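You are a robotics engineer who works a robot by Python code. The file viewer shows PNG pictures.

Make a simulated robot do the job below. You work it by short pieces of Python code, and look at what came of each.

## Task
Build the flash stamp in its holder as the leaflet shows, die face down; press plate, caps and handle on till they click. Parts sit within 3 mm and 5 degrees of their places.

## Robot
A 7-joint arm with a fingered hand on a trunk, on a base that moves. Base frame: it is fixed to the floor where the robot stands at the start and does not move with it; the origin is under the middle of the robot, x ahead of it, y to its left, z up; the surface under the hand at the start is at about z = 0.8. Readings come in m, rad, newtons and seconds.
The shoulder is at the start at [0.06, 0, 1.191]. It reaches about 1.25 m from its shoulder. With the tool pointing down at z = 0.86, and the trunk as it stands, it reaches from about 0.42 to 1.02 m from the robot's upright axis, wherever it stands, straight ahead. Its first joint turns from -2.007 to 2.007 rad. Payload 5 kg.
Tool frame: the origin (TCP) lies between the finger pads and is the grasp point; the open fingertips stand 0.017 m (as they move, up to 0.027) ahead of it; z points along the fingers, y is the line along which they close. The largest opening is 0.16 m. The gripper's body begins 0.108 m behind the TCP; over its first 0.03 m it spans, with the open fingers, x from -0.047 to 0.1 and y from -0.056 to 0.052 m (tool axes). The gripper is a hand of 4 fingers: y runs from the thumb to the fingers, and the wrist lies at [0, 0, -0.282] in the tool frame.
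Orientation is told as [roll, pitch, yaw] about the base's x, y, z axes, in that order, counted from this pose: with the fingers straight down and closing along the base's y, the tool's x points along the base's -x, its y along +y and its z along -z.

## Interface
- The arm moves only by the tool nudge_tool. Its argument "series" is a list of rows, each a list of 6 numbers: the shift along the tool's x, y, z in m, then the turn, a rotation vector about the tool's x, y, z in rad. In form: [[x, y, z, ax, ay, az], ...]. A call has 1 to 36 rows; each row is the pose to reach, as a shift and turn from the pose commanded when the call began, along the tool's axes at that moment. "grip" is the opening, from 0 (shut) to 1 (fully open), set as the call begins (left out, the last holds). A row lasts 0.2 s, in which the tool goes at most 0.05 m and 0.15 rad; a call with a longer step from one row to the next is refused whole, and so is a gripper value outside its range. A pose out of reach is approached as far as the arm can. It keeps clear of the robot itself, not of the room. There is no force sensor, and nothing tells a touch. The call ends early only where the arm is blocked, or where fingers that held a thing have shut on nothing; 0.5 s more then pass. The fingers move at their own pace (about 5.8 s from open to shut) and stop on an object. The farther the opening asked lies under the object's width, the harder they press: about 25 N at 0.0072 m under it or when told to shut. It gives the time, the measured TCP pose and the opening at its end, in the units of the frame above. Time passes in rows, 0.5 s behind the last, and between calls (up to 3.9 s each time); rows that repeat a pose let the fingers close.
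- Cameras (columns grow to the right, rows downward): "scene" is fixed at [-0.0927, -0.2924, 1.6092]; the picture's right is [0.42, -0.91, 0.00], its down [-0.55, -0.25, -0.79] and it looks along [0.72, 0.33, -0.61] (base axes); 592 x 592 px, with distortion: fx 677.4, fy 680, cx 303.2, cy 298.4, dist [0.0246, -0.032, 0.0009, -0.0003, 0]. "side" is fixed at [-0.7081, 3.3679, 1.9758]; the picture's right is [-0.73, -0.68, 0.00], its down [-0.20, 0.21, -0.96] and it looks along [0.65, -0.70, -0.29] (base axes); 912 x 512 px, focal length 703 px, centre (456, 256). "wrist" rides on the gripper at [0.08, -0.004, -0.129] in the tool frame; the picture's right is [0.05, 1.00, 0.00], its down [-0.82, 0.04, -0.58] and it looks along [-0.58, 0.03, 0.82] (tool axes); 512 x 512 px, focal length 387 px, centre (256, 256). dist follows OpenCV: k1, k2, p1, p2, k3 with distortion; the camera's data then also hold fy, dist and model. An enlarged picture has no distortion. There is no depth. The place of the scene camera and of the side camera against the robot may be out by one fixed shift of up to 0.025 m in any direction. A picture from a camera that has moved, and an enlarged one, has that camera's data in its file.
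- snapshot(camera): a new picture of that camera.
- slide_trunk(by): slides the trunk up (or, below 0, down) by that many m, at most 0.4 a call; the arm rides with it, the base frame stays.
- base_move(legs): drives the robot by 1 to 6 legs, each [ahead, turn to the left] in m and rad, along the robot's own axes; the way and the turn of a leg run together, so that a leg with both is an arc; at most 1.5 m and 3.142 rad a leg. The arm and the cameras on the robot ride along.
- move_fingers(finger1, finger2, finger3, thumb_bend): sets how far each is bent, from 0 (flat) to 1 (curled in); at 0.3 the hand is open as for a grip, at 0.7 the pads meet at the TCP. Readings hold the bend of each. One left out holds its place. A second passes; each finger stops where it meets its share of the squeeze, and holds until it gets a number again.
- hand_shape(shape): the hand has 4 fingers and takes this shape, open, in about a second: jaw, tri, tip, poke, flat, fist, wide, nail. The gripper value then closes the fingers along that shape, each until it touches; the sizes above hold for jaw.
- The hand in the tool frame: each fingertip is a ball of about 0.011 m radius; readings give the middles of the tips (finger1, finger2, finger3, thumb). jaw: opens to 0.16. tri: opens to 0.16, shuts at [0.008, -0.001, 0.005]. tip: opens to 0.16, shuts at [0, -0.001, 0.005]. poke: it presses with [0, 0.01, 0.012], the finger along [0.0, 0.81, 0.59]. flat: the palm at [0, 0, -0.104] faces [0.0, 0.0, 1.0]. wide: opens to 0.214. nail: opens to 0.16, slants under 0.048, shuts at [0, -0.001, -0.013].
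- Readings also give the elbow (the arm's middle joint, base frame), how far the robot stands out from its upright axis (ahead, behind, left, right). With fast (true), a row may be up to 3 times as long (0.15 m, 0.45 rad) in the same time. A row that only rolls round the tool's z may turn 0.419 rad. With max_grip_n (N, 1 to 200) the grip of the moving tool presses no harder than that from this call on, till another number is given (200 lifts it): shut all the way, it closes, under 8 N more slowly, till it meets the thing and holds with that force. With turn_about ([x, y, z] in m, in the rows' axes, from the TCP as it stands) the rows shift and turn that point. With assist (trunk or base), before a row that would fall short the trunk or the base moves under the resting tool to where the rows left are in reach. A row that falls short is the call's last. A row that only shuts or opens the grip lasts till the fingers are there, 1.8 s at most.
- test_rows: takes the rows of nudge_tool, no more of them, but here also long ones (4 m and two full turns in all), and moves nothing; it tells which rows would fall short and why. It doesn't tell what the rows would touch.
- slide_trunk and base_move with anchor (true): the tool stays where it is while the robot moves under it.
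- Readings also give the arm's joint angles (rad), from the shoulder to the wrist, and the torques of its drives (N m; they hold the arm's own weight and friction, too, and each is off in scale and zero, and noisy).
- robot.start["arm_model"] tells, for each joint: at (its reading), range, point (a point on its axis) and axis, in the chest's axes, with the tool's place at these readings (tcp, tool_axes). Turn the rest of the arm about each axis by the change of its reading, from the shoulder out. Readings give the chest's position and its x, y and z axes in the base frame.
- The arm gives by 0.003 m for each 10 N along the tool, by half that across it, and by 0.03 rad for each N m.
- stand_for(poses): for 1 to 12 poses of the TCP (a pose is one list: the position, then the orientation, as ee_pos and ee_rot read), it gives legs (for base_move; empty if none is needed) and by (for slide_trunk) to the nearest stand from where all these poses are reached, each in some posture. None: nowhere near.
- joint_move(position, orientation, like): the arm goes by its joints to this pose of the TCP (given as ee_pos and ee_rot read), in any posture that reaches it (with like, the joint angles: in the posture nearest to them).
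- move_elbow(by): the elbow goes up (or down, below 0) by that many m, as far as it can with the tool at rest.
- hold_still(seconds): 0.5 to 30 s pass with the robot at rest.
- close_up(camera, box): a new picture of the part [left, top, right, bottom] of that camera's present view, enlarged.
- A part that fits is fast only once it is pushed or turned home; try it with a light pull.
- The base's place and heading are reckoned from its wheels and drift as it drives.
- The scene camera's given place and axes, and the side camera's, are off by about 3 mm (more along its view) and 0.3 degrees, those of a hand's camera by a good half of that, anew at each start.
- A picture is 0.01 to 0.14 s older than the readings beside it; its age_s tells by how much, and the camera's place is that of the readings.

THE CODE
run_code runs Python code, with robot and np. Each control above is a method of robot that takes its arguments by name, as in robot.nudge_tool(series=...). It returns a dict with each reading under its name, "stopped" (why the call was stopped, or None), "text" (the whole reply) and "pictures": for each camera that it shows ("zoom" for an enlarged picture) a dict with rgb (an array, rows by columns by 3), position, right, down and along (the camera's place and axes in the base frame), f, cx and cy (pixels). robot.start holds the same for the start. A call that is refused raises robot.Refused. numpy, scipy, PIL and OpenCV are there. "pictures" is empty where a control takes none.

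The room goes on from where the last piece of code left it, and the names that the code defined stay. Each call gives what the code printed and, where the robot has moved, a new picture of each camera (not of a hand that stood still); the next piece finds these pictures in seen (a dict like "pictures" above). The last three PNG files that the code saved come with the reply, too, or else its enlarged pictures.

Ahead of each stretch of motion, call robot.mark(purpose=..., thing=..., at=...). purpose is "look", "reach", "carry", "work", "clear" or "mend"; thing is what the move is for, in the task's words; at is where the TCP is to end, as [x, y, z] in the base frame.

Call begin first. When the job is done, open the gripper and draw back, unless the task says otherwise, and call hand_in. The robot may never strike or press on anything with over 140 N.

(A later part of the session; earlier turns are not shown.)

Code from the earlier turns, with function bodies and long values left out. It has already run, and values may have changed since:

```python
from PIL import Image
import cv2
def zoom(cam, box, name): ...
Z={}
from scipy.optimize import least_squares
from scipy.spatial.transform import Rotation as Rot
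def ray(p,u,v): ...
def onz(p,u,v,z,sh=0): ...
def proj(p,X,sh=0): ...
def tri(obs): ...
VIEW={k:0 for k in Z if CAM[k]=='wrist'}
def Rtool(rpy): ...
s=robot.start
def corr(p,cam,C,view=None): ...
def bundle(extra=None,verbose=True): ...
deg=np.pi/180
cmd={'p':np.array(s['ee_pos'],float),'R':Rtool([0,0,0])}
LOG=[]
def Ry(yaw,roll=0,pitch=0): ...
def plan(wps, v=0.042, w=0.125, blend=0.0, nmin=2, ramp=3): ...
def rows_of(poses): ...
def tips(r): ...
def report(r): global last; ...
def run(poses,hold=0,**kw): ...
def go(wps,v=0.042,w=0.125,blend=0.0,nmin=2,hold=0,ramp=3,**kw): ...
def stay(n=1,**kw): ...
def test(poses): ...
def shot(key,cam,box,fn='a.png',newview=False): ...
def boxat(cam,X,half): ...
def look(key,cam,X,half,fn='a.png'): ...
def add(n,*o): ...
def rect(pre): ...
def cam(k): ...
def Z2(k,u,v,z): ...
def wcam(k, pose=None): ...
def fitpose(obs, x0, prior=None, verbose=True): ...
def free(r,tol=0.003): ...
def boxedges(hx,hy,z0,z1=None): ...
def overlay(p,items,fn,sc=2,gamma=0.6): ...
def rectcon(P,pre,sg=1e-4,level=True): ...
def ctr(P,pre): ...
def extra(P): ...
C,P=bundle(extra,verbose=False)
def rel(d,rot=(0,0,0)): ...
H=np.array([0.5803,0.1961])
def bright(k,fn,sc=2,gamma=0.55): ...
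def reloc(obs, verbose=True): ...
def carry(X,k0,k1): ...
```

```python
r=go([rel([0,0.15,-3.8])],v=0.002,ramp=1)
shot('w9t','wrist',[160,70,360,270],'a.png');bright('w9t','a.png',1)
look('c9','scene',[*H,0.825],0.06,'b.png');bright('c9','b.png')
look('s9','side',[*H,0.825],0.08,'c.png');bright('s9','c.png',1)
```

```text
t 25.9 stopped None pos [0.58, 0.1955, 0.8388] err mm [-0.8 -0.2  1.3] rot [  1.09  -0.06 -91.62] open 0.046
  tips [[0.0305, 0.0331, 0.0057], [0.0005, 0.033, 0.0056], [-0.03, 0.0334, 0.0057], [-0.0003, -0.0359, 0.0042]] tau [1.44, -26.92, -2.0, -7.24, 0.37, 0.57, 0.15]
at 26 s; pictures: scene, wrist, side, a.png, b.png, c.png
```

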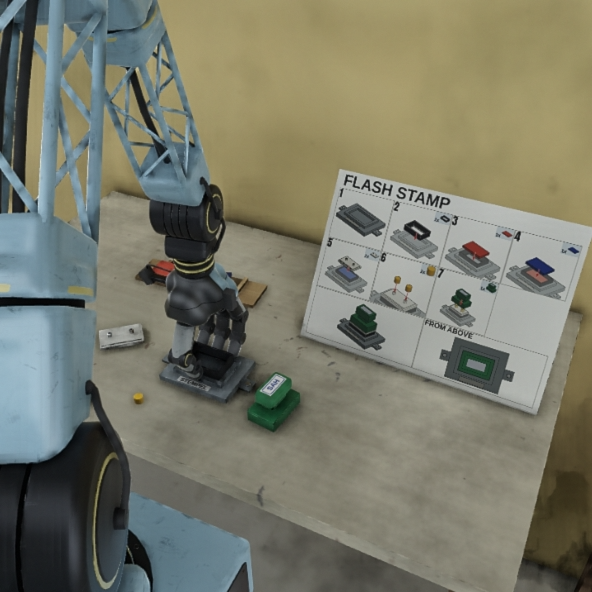

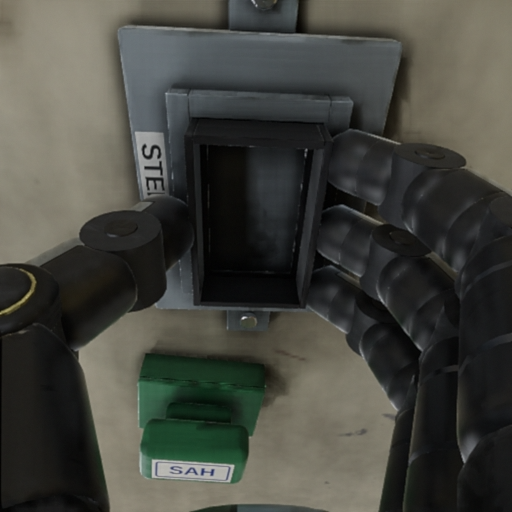

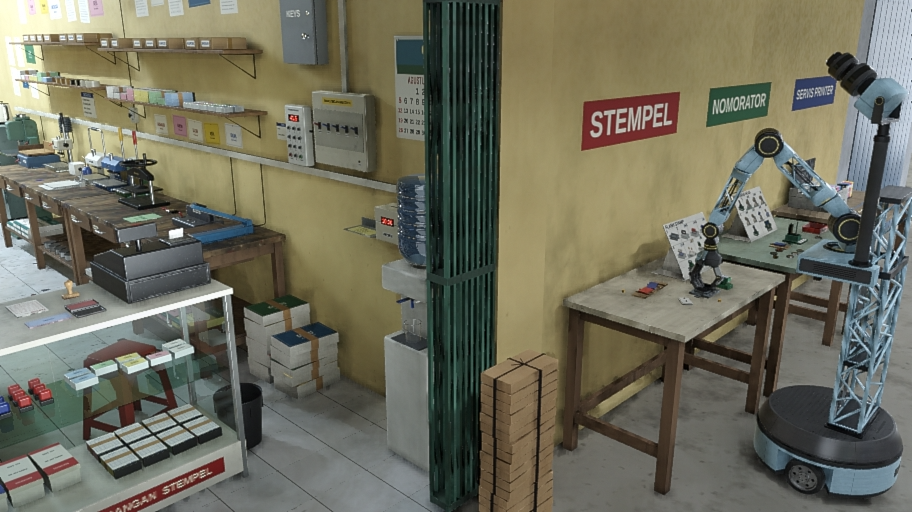

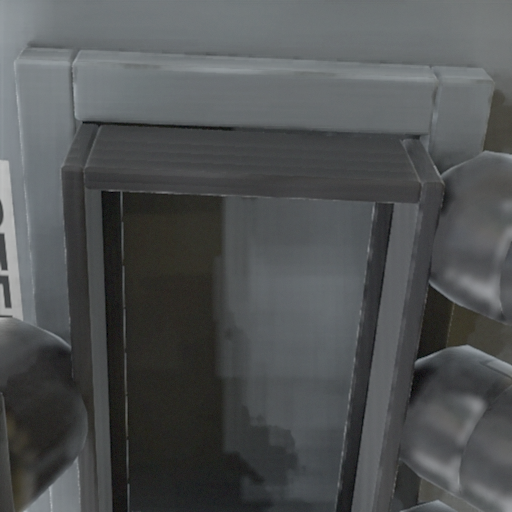

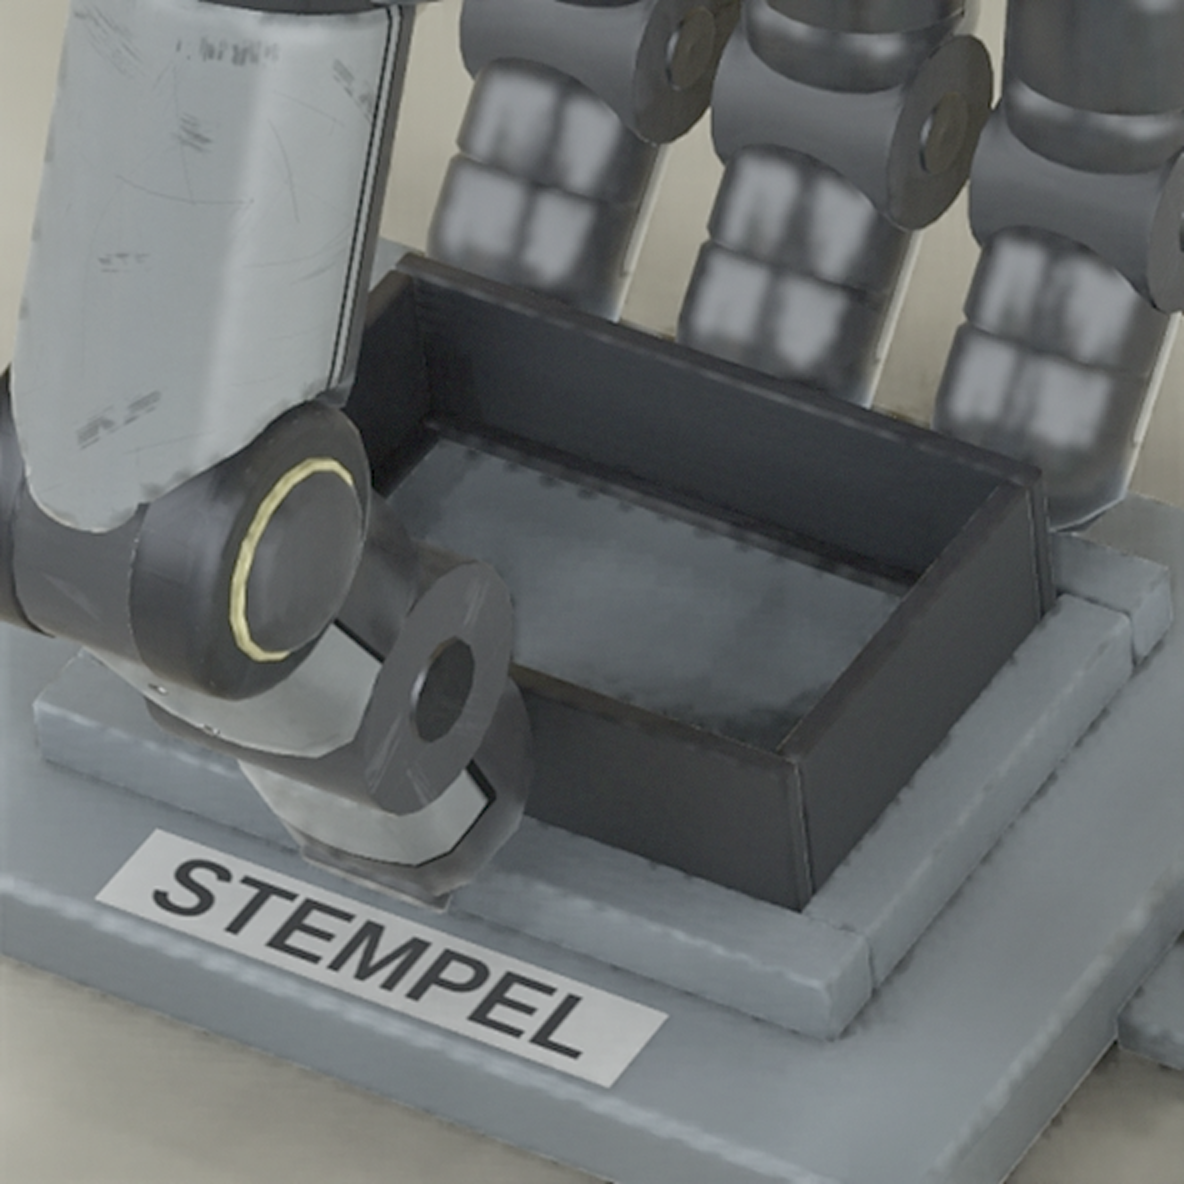

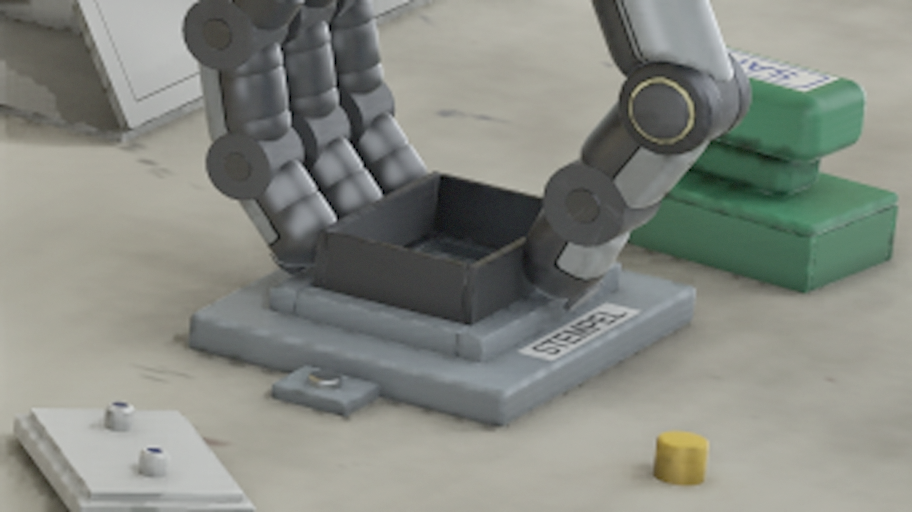

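```python
robot.mark(purpose='clear',thing='frame',at=[0.5808,0.1957,0.885])
r=run([rel([0,0,0.7])]*2,grip=0.38)
look('c10','scene',[*H,0.825],0.06,'b.png');bright('c10','b.png',1)
r=go([([0.5808,0.1957,0.885],Ry(-91.4))],v=0.025,ramp=2)
look('w11','wrist',[*H,0.83],0.056,'a.png');bright('w11','a.png')
look('c11','scene',[*H,0.825],0.06,'b.png');bright('c11','b.png')
look('s11','side',[*H,0.825],0.08,'c.png');bright('s11','c.png',1)
```

```text
t 27.5 stopped None pos [0.5801, 0.1957, 0.8385] err mm [-0.7  0.   0.3] rot [  0.97  -0.06 -91.62] open 0.0601
  tips [[0.0305, 0.0393, 0.0054], [0.0004, 0.0399, 0.0066], [-0.0298, 0.0404, 0.0066], [-0.0002, -0.0429, 0.0042]] tau [1.79, -29.18, -2.34, -8.0, 0.31, 0.4, 0.16]
t 28.8 stopped None pos [0.5791, 0.1955, 0.8837] err mm [-1.7 -0.2 -1.3] rot [  0.     0.17 -91.62] open 0.0601
  tips [[0.0305, 0.0393, 0.0054], [-0.0001, 0.0412, 0.0071], [-0.0298, 0.0404, 0.0066], [-0.0002, -0.0429, 0.0042]] tau [1.35, -27.26, -2.84, -9.38, 0.27, 0.59, 0.16]
at 29 s; pictures: scene, wrist, side, a.png, b.png, c.png
```

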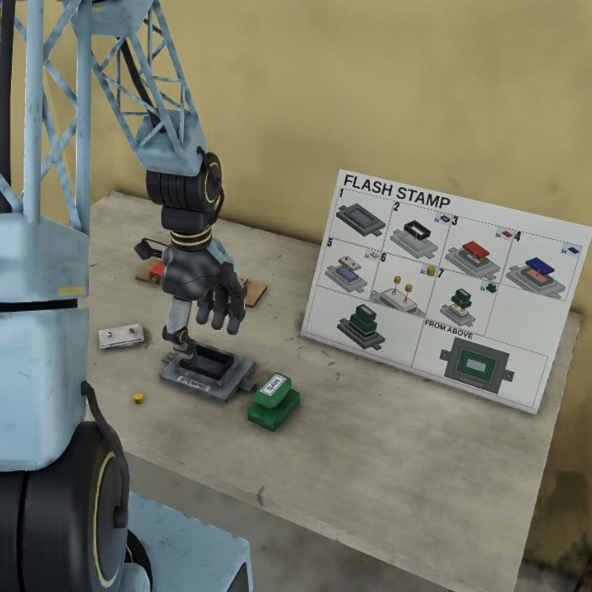

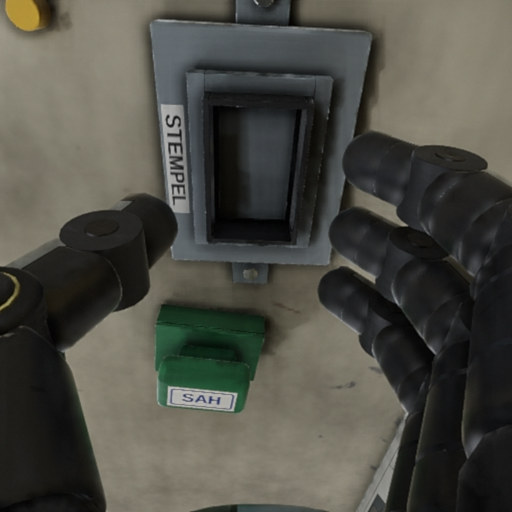

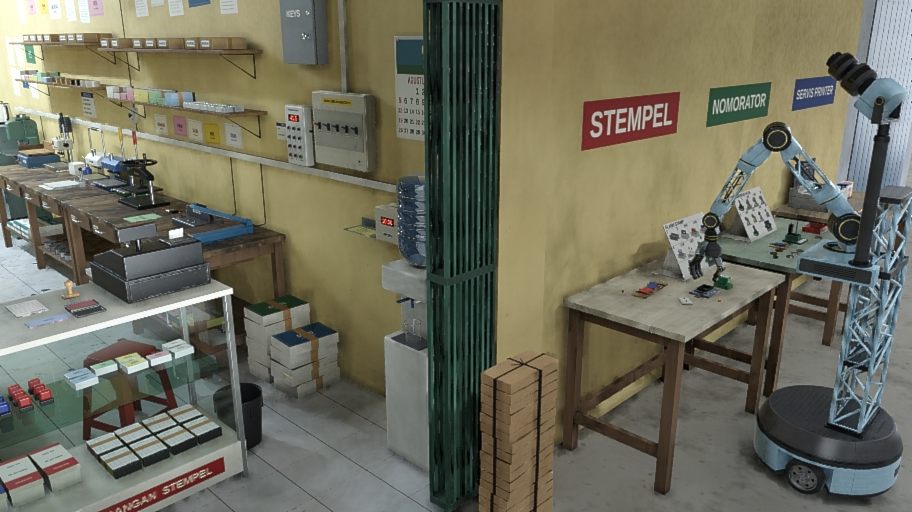

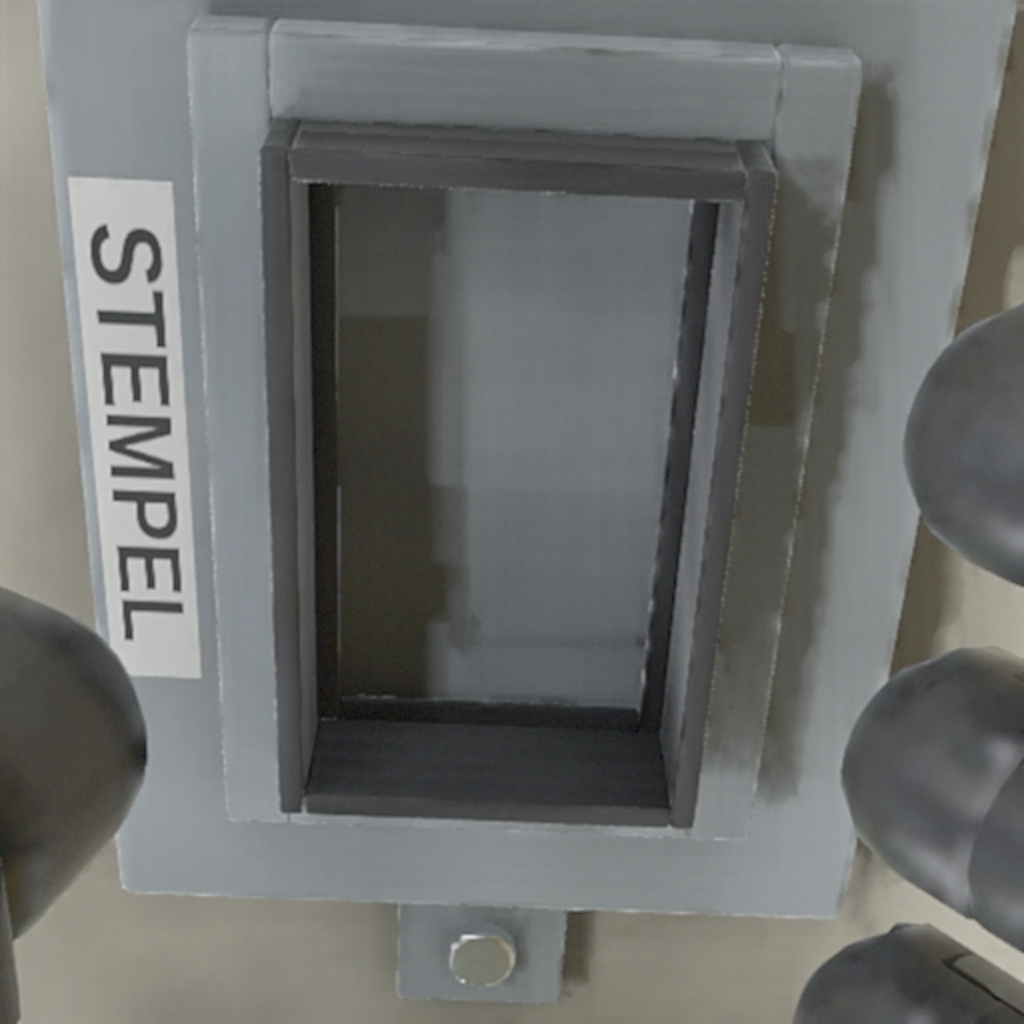

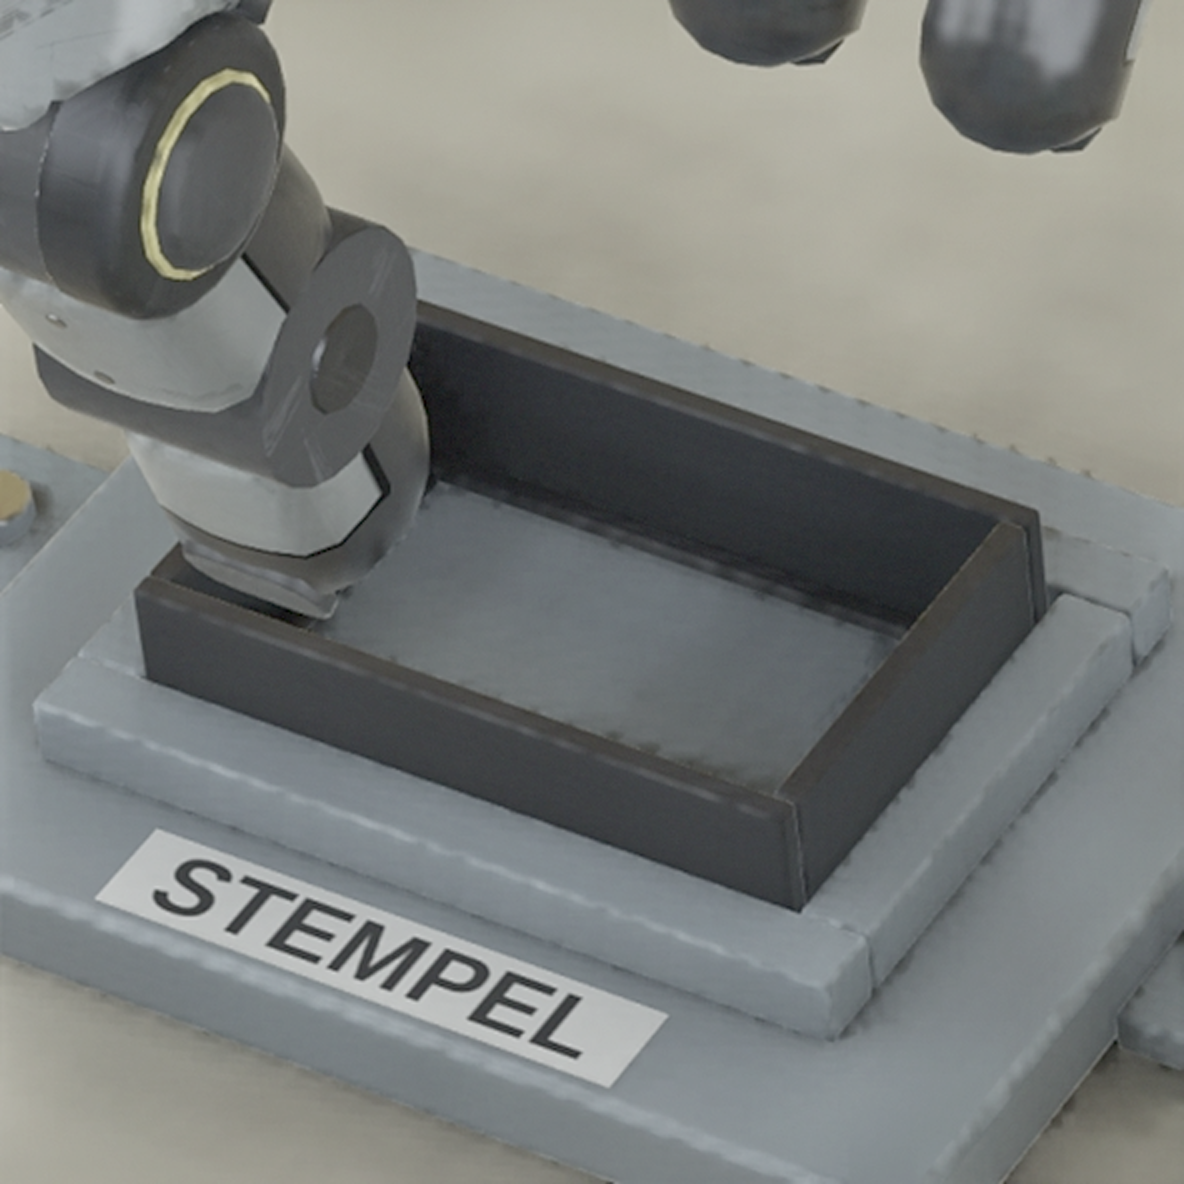

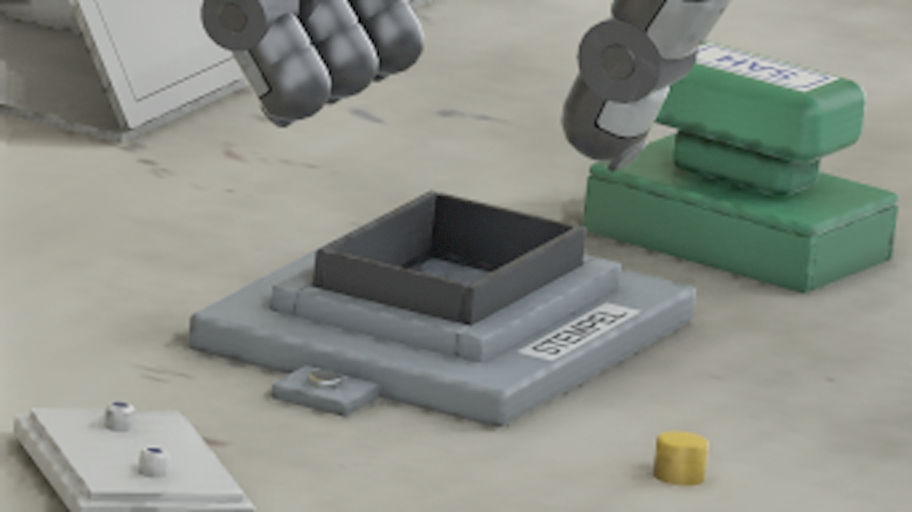

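```python
for n,u,v in [('F_np',260,150),('F_fp',778,173),('F_fm',692,828),('F_nm',281,812),('lab_np',67,177),('lab_fp',172,181),('lab_fm',201,678),('boltR',482,960),('in_np',272,118),('in_fp',769,141)]: add(n,'w11',u/2,v/2)
for n,u,v in [('F_np',135,590),('F_nm',793,810),('F_fm',1040,510),('lab_np',95,901),('lab_fp',157,829),('lab_fm',669,1015),('lab_nm',611,1088)]: add(n,'c11',u/2,v/2)
for n,u,v in [('F_fp',316,252),('F_np',470,290),('F_nm',586,228),('F_fm',433,190)]: add(n,'s11',u,v)
extra0=extra
def extra1(P): return extra0(P)+rectcon(P,'F',level=False)
C,P=bundle(extra1,verbose=False);print(C)
for n in['in','F','lab','die','pad']: rect(n)
zt=ctr(P,'F')[2]
for n,u,v in [('I_np',291,181),('I_fp',744,201),('I_fm',669,808),('I_nm',305,793)]: P[n]=Z2('w11',u/2,v/2,zt)
rect('I')
print('die bottom',tri([ray(cam('wdie'),69,130),ray(cam('die'),378,418)]),tri([ray(cam('wdie'),437,152),ray(cam('die'),95,331)]))
print('pad bottom',tri([ray(cam('w1pad'),108,211),ray(cam('pad'),402,366)]),P['pad_nm'],tri([ray(cam('w1pad'),396,151),ray(cam('pad'),77,363)]),P['pad_np'])
for n,u,v in [('slatA near',116,105),('slatA near',161,105),('slatA far',141,368),('slatA far',179,368),('slatB near',331,105),('slatB near',376,105),('slatB far',343,367),('slatB far',381,367)]: print(n,Z2('wdie',u,v,0.8148))
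print('board',Z2('wdie',250,82,0.808),Z2('wdie',250,343,0.808))
```

```text
{'shift': array([-0.0221, -0.0056, -0.0052]), 'scene': array([ 0.0011,  0.0001,  0.0003, -0.0019,  0.002 , -0.0001]), 'side': array([-0.0018, -0.0004, -0.0005, -0.0016, -0.0027,  0.0012]), 'wrist': array([ 0.0001, -0.0015,  0.0019,  0.0001,  0.0019, -0.0014]), ('v', 0): array([ 0.0004,  0.0002, -0.0001,  0.0008, -0.0003,  0.0005]), ('v', 1): array([-0.    , -0.0005,  0.0011, -0.0008, -0.0002,  0.0002]), ('v', 2): array([-0.0002,  0.0001, -0.0002,  0.0001,  0.0004,  0.0001]), ('v', 9): array([-0.0005, -0.0003, -0.0001, -0.0003,  0.0005, -0.0004]), ('v', 14): array([ 0.0005,  0.0004, -0.0002,  0.0005, -0.0004, -0.0001])}
in centre [0.5798 0.1961 0.8203] size 0.0505 0.0771 yaw -1.15 -1.16 dz 0.0 -0.0
F centre [0.5796 0.1966 0.8318] size 0.0494 0.0755 yaw -1.23 -1.23 dz -0.0003 -0.0006
lab centre [0.5374 0.1971 0.8126] size 0.011 0.06 yaw -1.15 -1.15 dz 0.0 -0.0
die centre [0.7827 0.4049 0.8218] size 0.0426 0.0686 yaw -1.42 -1.43 dz 0.0 -0.0
pad centre [0.7955 0.315  0.8203] size 0.0418 0.0682 yaw 12.97 13.36 dz -0.0004 -0.0086
I centre [0.5795 0.1966 0.8318] size 0.0437 0.0701 yaw -1.2 -1.27 dz 0.0 0.0
die bottom (array([0.7603, 0.371 , 0.8159]), [np.float64(0.00010881783683704891), np.float64(0.00010881783683702266)]) (array([0.7622, 0.4396, 0.8156]), [np.float64(7.01675009902297e-05), np.float64(7.016750099018894e-05)])
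pad bottom (array([0.7814, 0.2759, 0.8198]), [np.float64(0.00012976265745411796), np.float64(0.0001297626574542372)]) [0.7828 0.2774 0.8249] (array([0.7658, 0.3416, 0.8109]), [np.float64(0.00029087604760588286), np.float64(0.0002908760476058064)]) [0.7674 0.3432 0.816 ]
slatA near [0.7544 0.3797 0.8148]
slatA near [0.754  0.388  0.8148]
slatA far [0.8248 0.3838 0.8148]
slatA far [0.8244 0.3914 0.8148]
slatB near [0.7522 0.4194 0.8148]
slatB near [0.7518 0.4277 0.8148]
slatB far [0.8223 0.4241 0.8148]
slatB far [0.8219 0.4316 0.8148]
board [0.7535 0.4041 0.808 ] [0.8238 0.4052 0.808 ]
at 29 s; pictures: none, as the robot has not moved
```

```python
FC=ctr(P,'F').copy()
robot.mark(purpose='reach',thing='die',at=[0.7827,0.4049,0.818])
r=robot.hand_shape(shape='nail');report(r)
r=go([([0.76,0.385,0.885],Ry(-91.4)),([0.7827,0.4049,0.852],Ry(-91.4))],v=0.024,blend=0.02,grip=0.34,hold=1)
D=ctr(P,'die')
look('w12','wrist',D+[0,0,0.01],0.06,'a.png');bright('w12','a.png',2,0.7)
look('c12','scene',D+[0,0,0.025],0.06,'b.png');bright('c12','b.png',1,0.7)
look('s12','side',D+[0,0,0.03],0.09,'c.png');bright('s12','c.png',1,0.7)
```

```text
t 29.7 stopped None pos [0.5791, 0.1956, 0.8837] err mm [-1.7 -0.1 -1.3] rot [  0.     0.17 -91.62] open 0.1599
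  tips [[0.0299, 0.1188, -0.0099], [-0.0004, 0.0903, 0.0069], [-0.0303, 0.1177, -0.0094], [-0.0004, -0.0902, 0.0047]] tau [1.45, -28.0, -2.88, -8.77, 0.3, 0.49, 0.12]
t 33.2 stopped None pos [0.7829, 0.4045, 0.8507] err mm [ 0.2 -0.4 -1.3] rot [ -0.11   0.06 -91.62] open 0.0537
  tips [[0.0299, 0.1242, -0.014], [-0.0001, 0.0386, -0.0067], [-0.0301, 0.1252, -0.0149], [-0.0001, -0.0393, -0.0087]] tau [1.68, -41.77, -4.04, -13.85, 0.34, 0.39, 0.13]
at 33 s; pictures: scene, wrist, side, a.png, b.png, c.png
```

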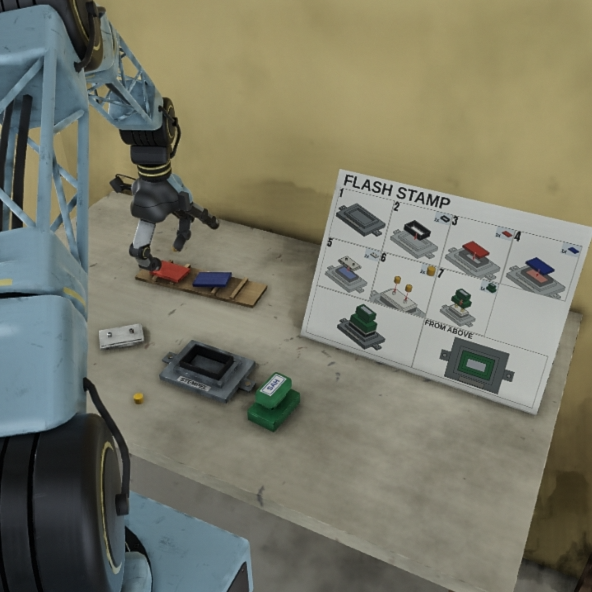

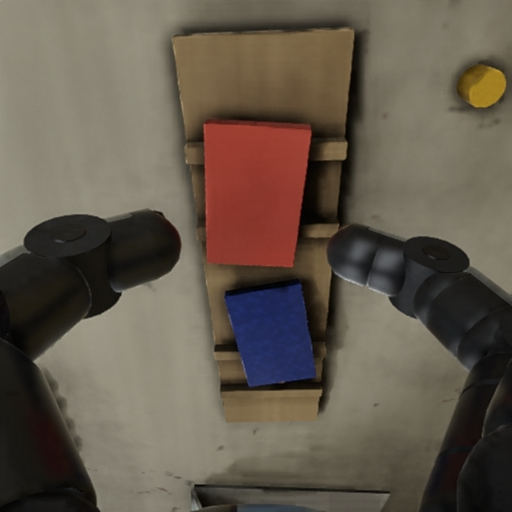

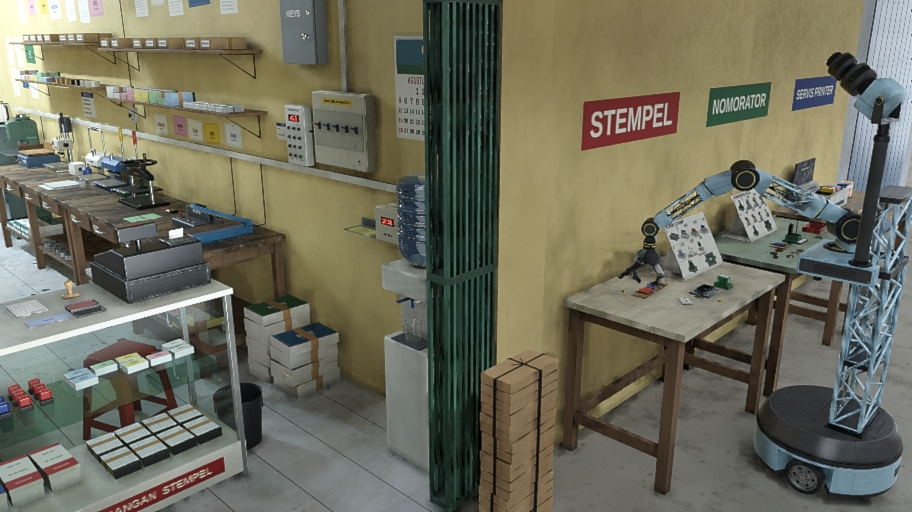

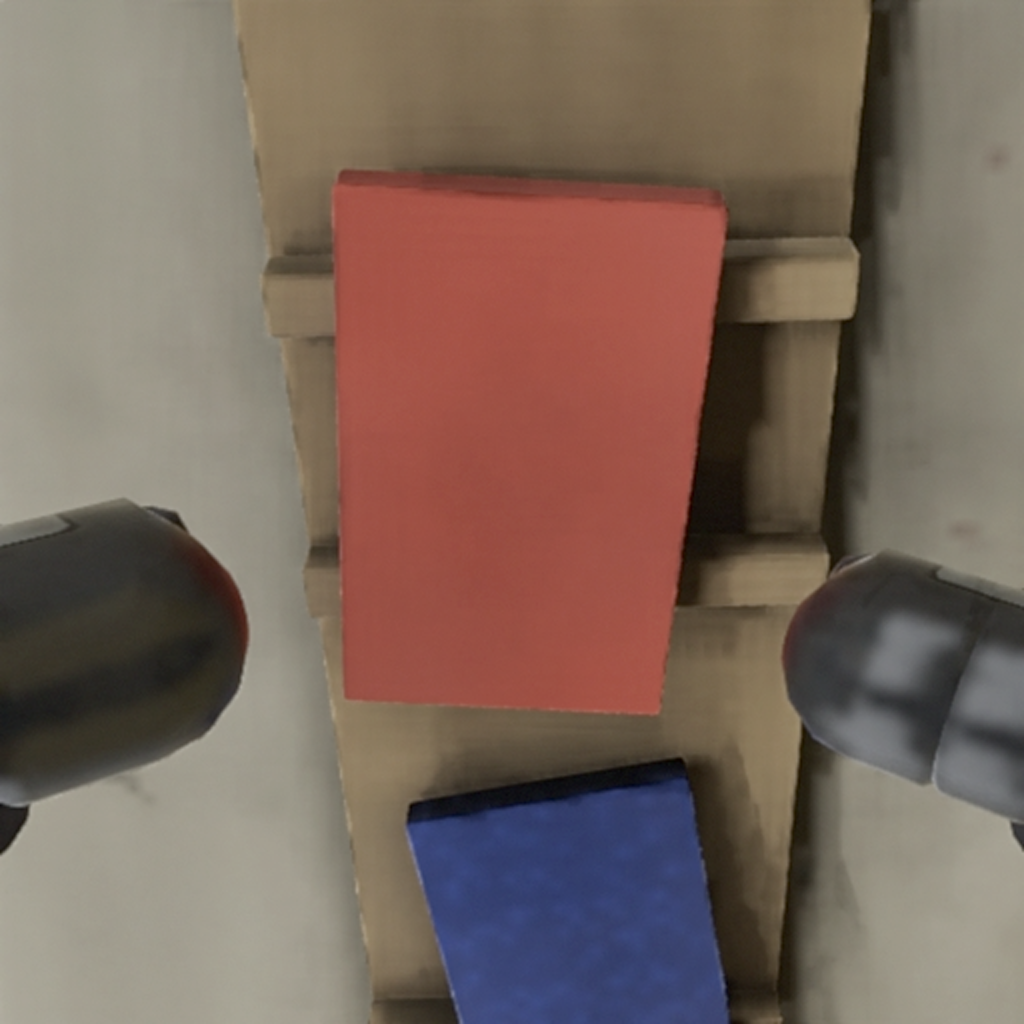

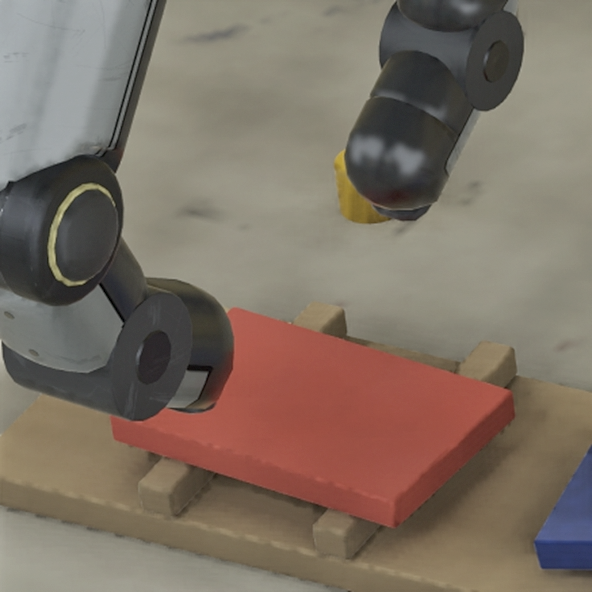

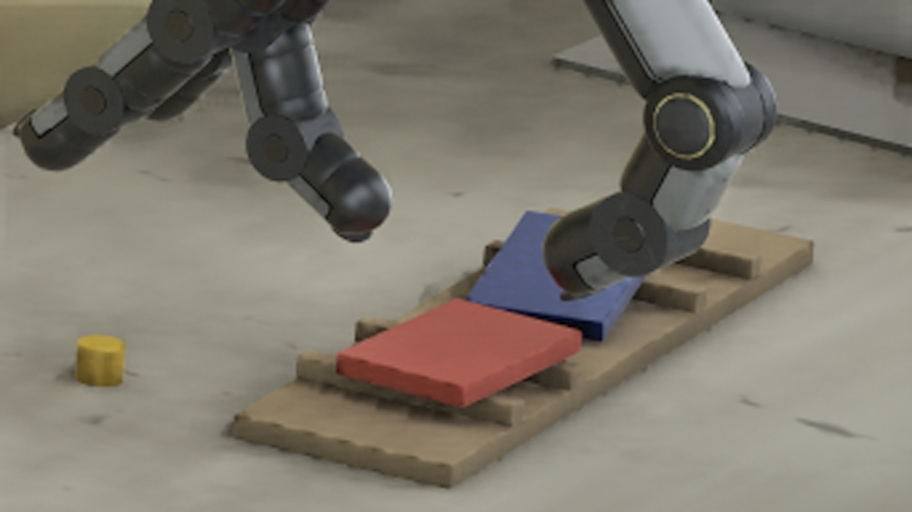

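```python
for n,u,v in [('die_np',333,189),('die_fp',729,207),('die_fm',661,715),('die_nm',344,699),('pad_np',406,824),('pad_fp',689,779)]: add(n,'w12',u/2,v/2)
look('w12cap','wrist',P['cap2'],0.025,'a.png')
C,P=bundle(extra1,verbose=False);print(C)
for n in['in','F','die','pad']: rect(n)
def balls(k,fn,T,sc=2,rad=(0.011,0.013)):
    p=cam(k);im=(255*(p['rgb']/255.)**0.6).astype(np.uint8);im=cv2.resize(im,None,fx=sc,fy=sc,interpolation=cv2.INTER_CUBIC)
    for X,rr in zip(T,rad):
        d=X-p['position'];d/=np.linalg.norm(d);e1=np.cross(d,[0,0,1]);e1/=np.linalg.norm(e1);e2=np.cross(d,e1)
        pts=np.array([proj(p,X+rr*(np.cos(t)*e1+np.sin(t)*e2)) for t in np.linspace(0,2*np.pi,60)])*sc
        cv2.polylines(im,[np.round(pts*16).astype(np.int32)],True,(255,255,0),1,cv2.LINE_AA,4)
    Image.fromarray(im).save(fn)
T=cmd['p']+np.array(last['fingertips'])[[1,3]]@cmd['R'].T;print(T)
balls('c12','b.png',T);balls('s12','c.png',T)
```

```text
{'shift': array([-0.0226, -0.0053, -0.0053]), 'scene': array([ 0.0009,  0.0003,  0.0001, -0.0014,  0.0027,  0.0001]), 'side': array([-0.0015, -0.0005, -0.0003, -0.0014, -0.0027,  0.0019]), 'wrist': array([ 0.    , -0.0017,  0.002 , -0.0006,  0.0015, -0.001 ]), ('v', 0): array([ 0.0004,  0.0002, -0.0001,  0.0009, -0.0005,  0.0006]), ('v', 1): array([-0.    , -0.0004,  0.0012, -0.0008, -0.0002,  0.0001]), ('v', 2): array([-0.0003,  0.0001, -0.0001,  0.0001,  0.0004,  0.0001]), ('v', 9): array([-0.0003, -0.0004, -0.    , -0.0003,  0.0004, -0.0005]), ('v', 14): array([ 0.0008,  0.0004, -0.0001,  0.0005, -0.0005, -0.    ]), ('v', 16): array([-0.0001,  0.0001, -0.0001,  0.0001,  0.0002,  0.    ])}
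in centre [0.58   0.196  0.8203] size 0.0505 0.0772 yaw -1.18 -1.19 dz 0.0 -0.0
F centre [0.5797 0.1966 0.8318] size 0.0494 0.0755 yaw -1.25 -1.25 dz -0.0002 -0.0005
die centre [0.7828 0.4046 0.8222] size 0.0429 0.0686 yaw -1.57 -1.58 dz -0.0 -0.0
pad centre [0.7959 0.3148 0.8202] size 0.0422 0.0683 yaw 12.89 13.0 dz -0.0006 -0.0089
[[0.8213 0.4039 0.8587]
 [0.7434 0.4058 0.8607]]
at 33 s; pictures: a.png, b.png, c.png
```

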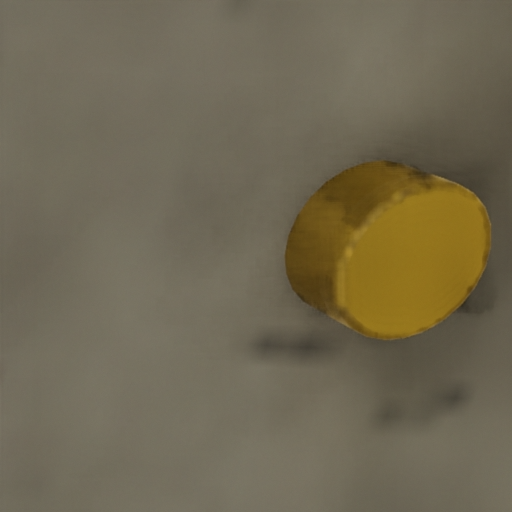

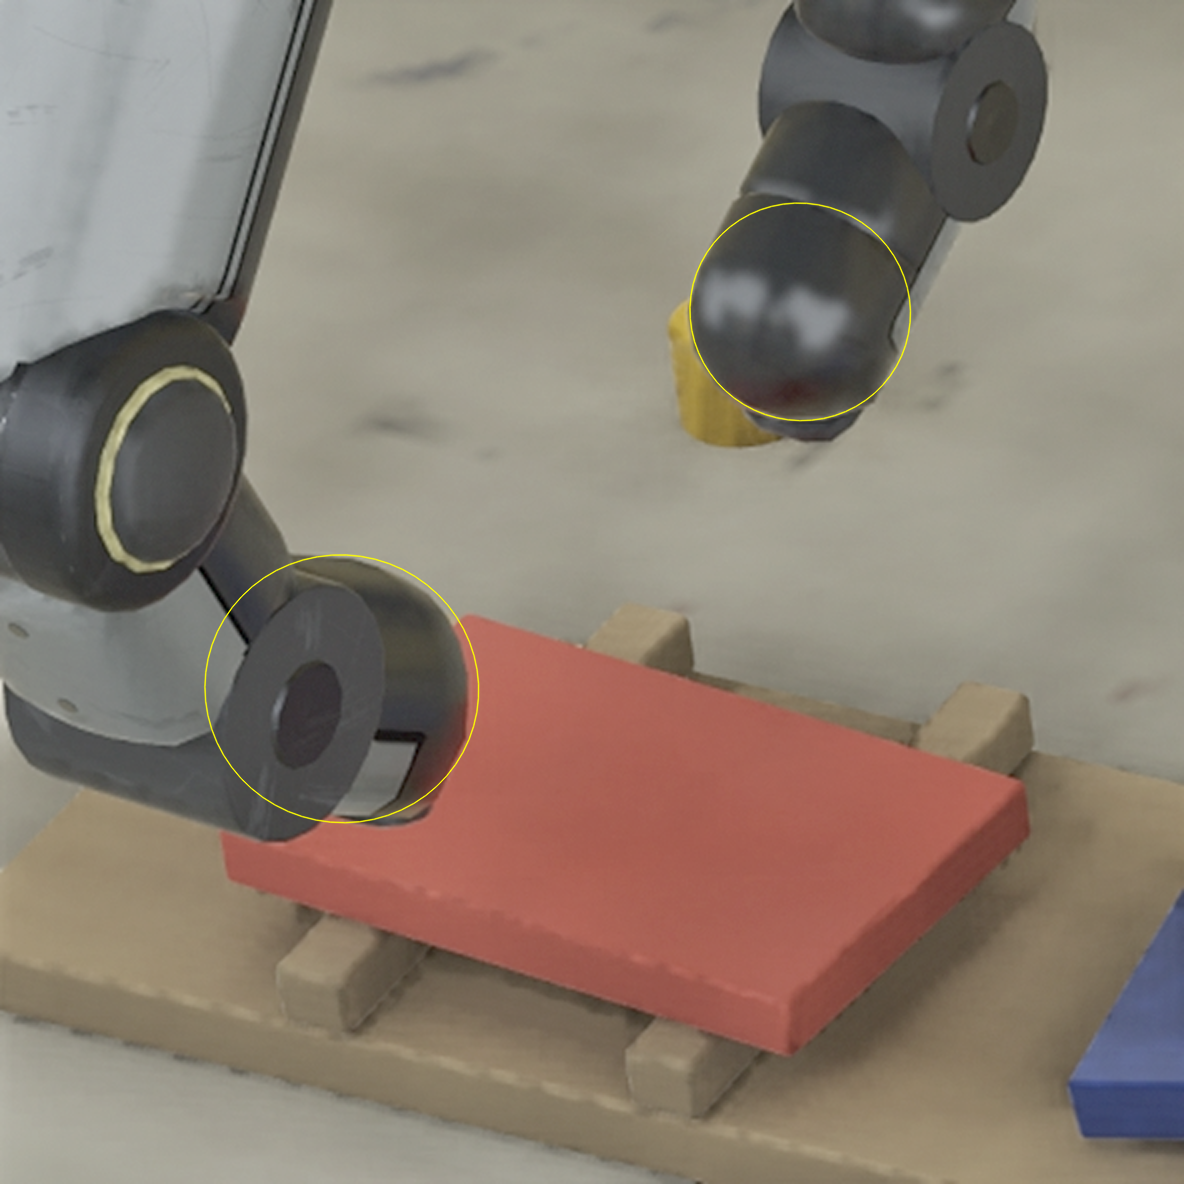

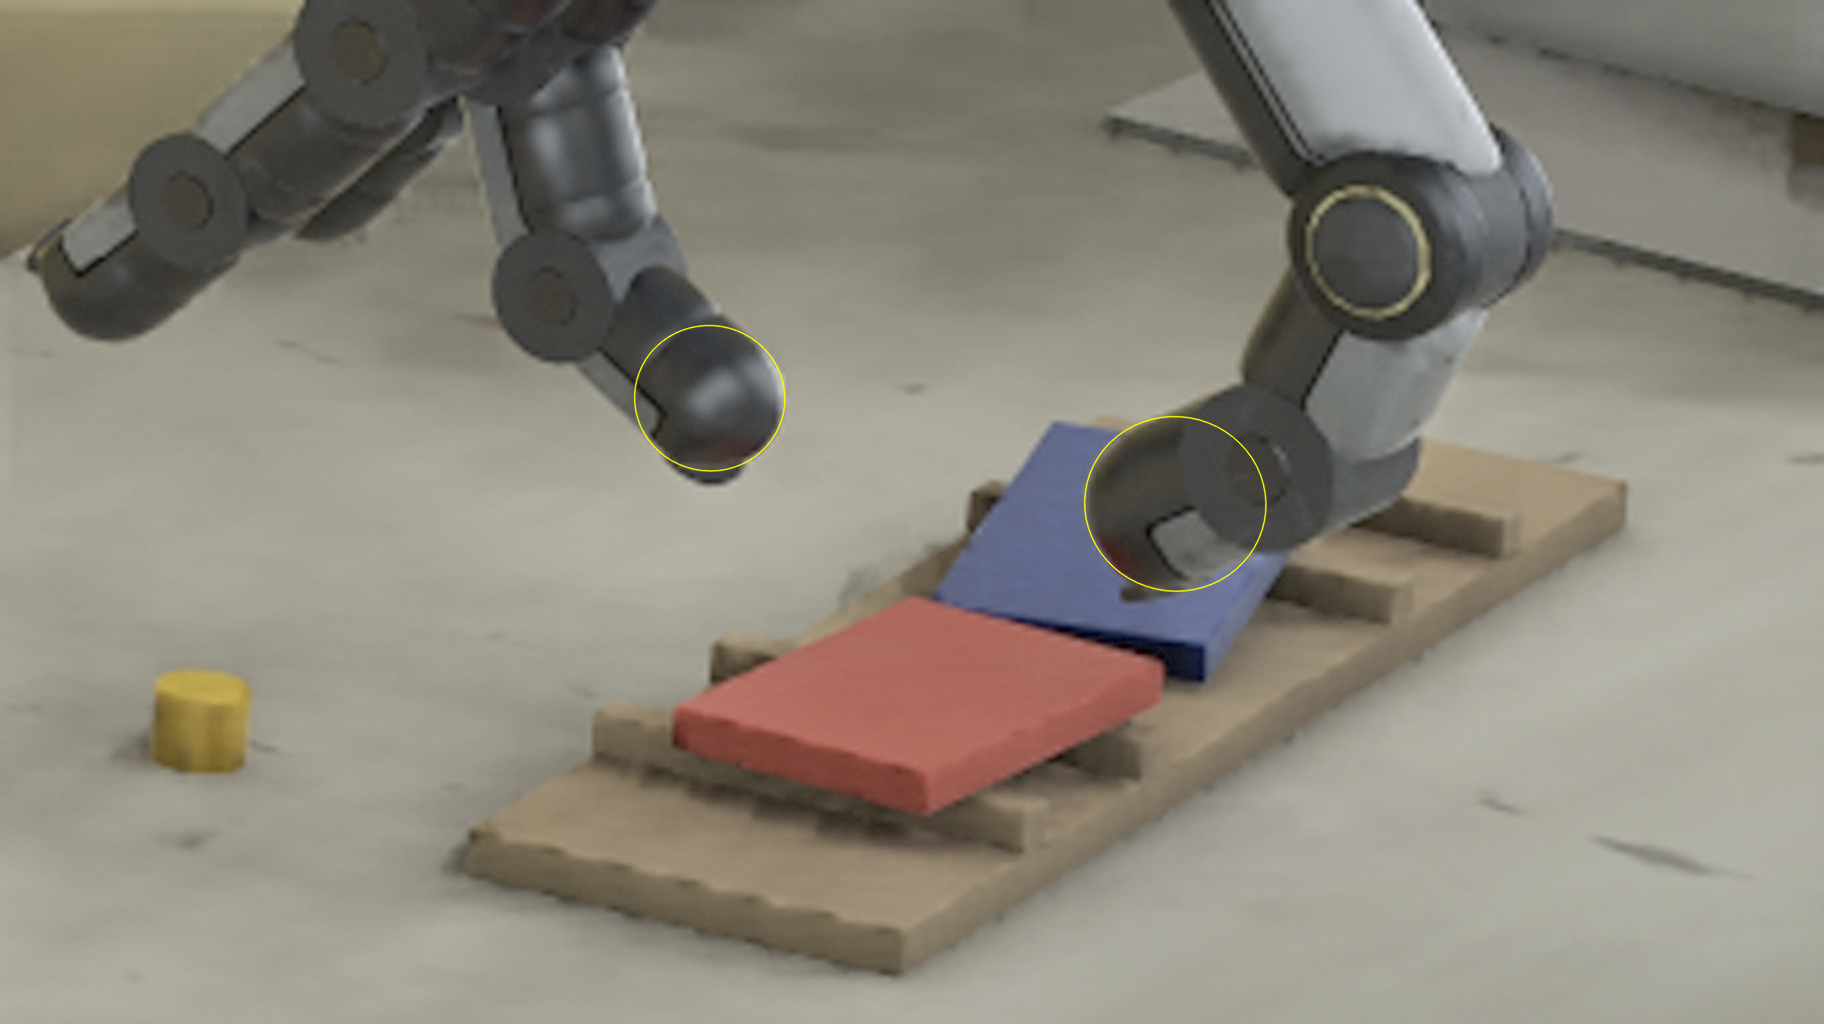

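```python
def tilt(R,ax=0,ay=0,az=0): return R@Rot.from_rotvec(np.array([ax,ay,az])*deg).as_matrix()
Rg=Rot.from_rotvec([0,-1.5*deg,0]).as_matrix()@Ry(-91.55)
robot.mark(purpose='reach',thing='die',at=[0.7828,0.4046,0.8121])
r=go([([0.7828,0.4044,0.8121],Rg)],v=0.014,grip=0.305,ramp=2)
print(cmd['p']+np.array(last['fingertips'])[[1,3]]@cmd['R'].T)
look('w13','wrist',D,0.055,'a.png');bright('w13','a.png',1,0.7)
look('s13','side',D+[0,0,0.005],0.07,'c.png');bright('s13','c.png',1,0.7)
```

```text
t 34.7 stopped None pos [0.7825, 0.4024, 0.8122] err mm [-0.3 -2.   0.1] rot [  1.32   0.17 -91.62] open 0.0492
  tips [[0.0291, 0.1168, -0.0078], [0.0, 0.0346, -0.0109], [-0.031, 0.1243, -0.0131], [-0.0002, -0.0371, -0.0133]] tau [1.59, -41.93, -4.15, -12.92, 0.34, 0.39, 0.13]
[[0.8171 0.4035 0.8239]
 [0.7454 0.4052 0.8244]]
at 35 s; pictures: scene, wrist, side, a.png, c.png
```

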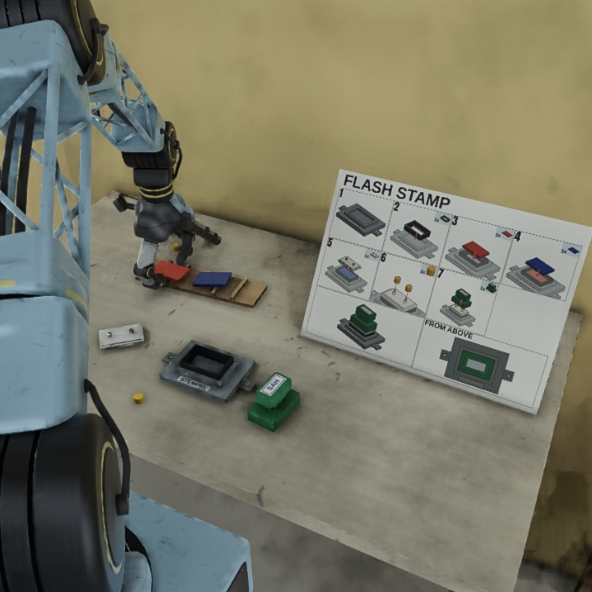

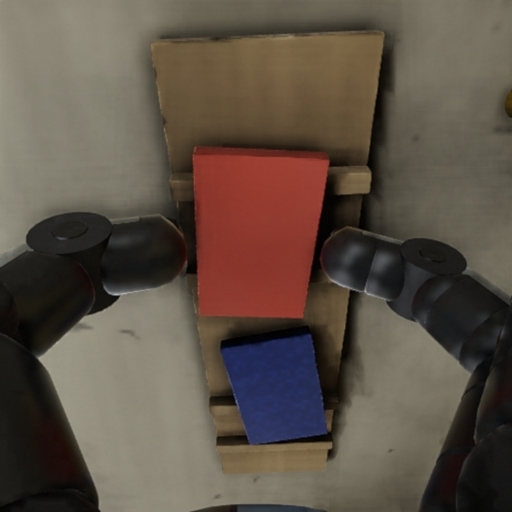

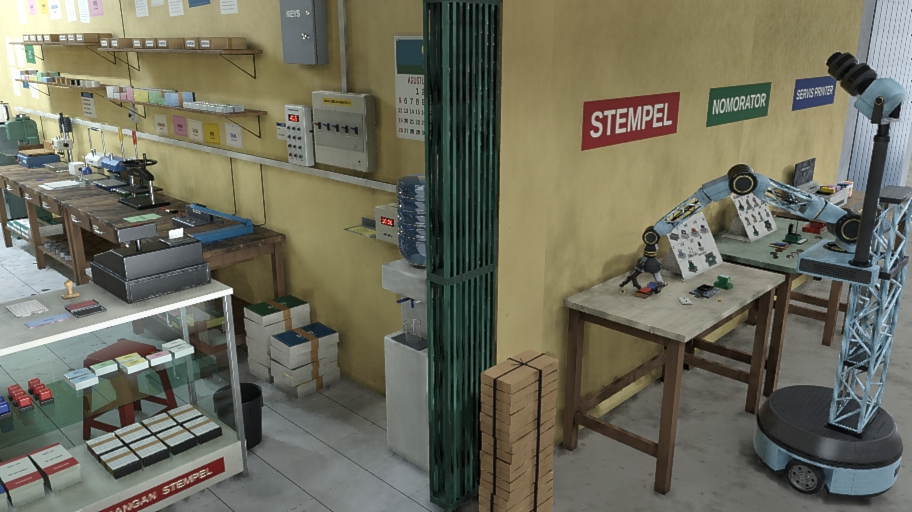

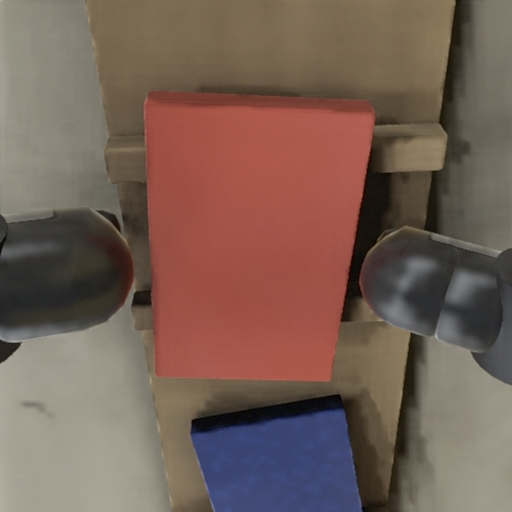

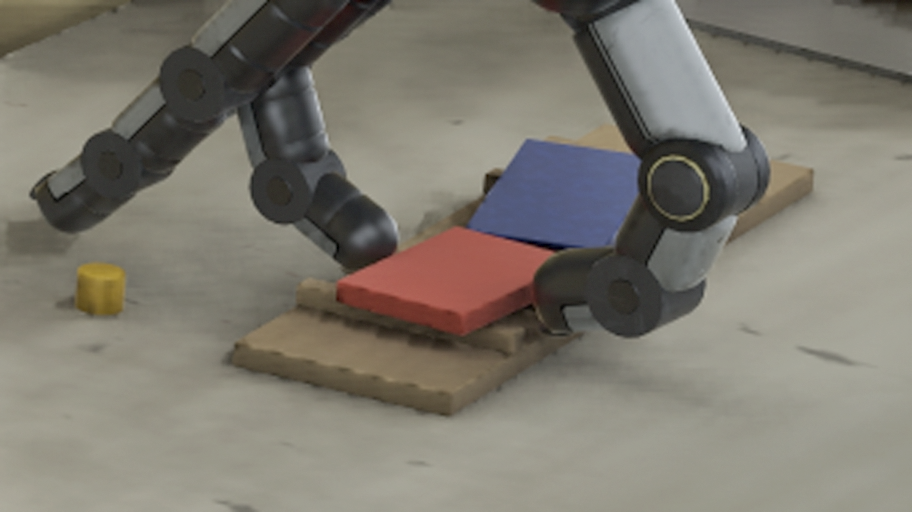

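```python
reloc([('w13','die_np',144,105),('w13','die_fp',375,114),('w13','die_fm',331,382),('w13','die_nm',156,376)])
def tcp_of(k):
    # TCP that goes with the relocated wrist camera
    p0=wcam(k,(np.zeros(3),np.eye(3)));p1=cam(k);M=lambda p:np.stack([p['right'],p['down'],p['along']],1)
    R=M(p1)@M(p0).T
    return p1['position']-R@p0['position'],R
for k in['wdie','w1holder','w2frame','w6','w11','w12','w13']:
    v=VIEW[k];cp,cR=LOG[v-1][:2] if v else (np.array(s['ee_pos']),Ry(0))
    t,R=tcp_of(k);print(k,(t-cp)*1000,Rot.from_matrix(R@cR.T).as_rotvec()/deg)
t,R=tcp_of('w13');Tm=(t+np.array(last['fingertips'])[[1,3]]@R.T);print(Tm,ctr(P,'die'))
```

```text
reloc [ 0.0011  0.001   0.      0.0003  0.     -0.0005] [ 0.4 -0.4  0.6  0.2 -0.5 -1.2 -0.3  1.7]
wdie [-1.0931 -0.5124 -0.0527] [ 0.0438 -0.1481  0.0537]
w1holder [-1.6134 -0.5022 -0.4495] [ 0.052  -0.0237  0.0694]
w2frame [-0.4316 -0.3113 -0.4657] [ 0.0403  0.1643 -0.1709]
w6 [-1.4983  0.3718  0.1029] [-0.0167  0.0873  0.1647]
w11 [-1.0196  0.8778 -0.349 ] [ 0.089  -0.1927 -0.2024]
w12 [ 0.6688  0.6197 -0.0249] [ 0.0666 -0.0108 -0.3493]
w13 [-0.0433 -1.0107  0.5958] [ 0.1508  0.1165 -0.092 ]
[[0.8171 0.4024 0.8244]
 [0.7454 0.4042 0.8251]] [0.7828 0.4046 0.8222]
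at 35 s; pictures: none, as the robot has not moved
```

```python
r=run([rel([0.7,1.1,-0.3])]*5,grip=0.0,max_grip_n=5)
look('w14','wrist',D,0.055,'a.png');bright('w14','a.png',1,0.7)
look('s14','side',D+[0,0,0.005],0.07,'c.png');bright('s14','c.png',1,0.7)
```

```text
t 36.2 stopped None pos [0.7828, 0.4042, 0.8123] err mm [-0.7 -1.3  0.5] rot [  1.32   0.17 -91.62] open 0.038
  tips [[0.029, 0.111, -0.0025], [-0.0001, 0.0304, -0.012], [-0.0297, 0.1077, -0.0021], [0.0004, -0.0315, -0.0138]] tau [1.41, -41.33, -4.71, -13.35, 0.31, 0.35, 0.15]
at 36 s; pictures: scene, wrist, side, a.png, c.png
```

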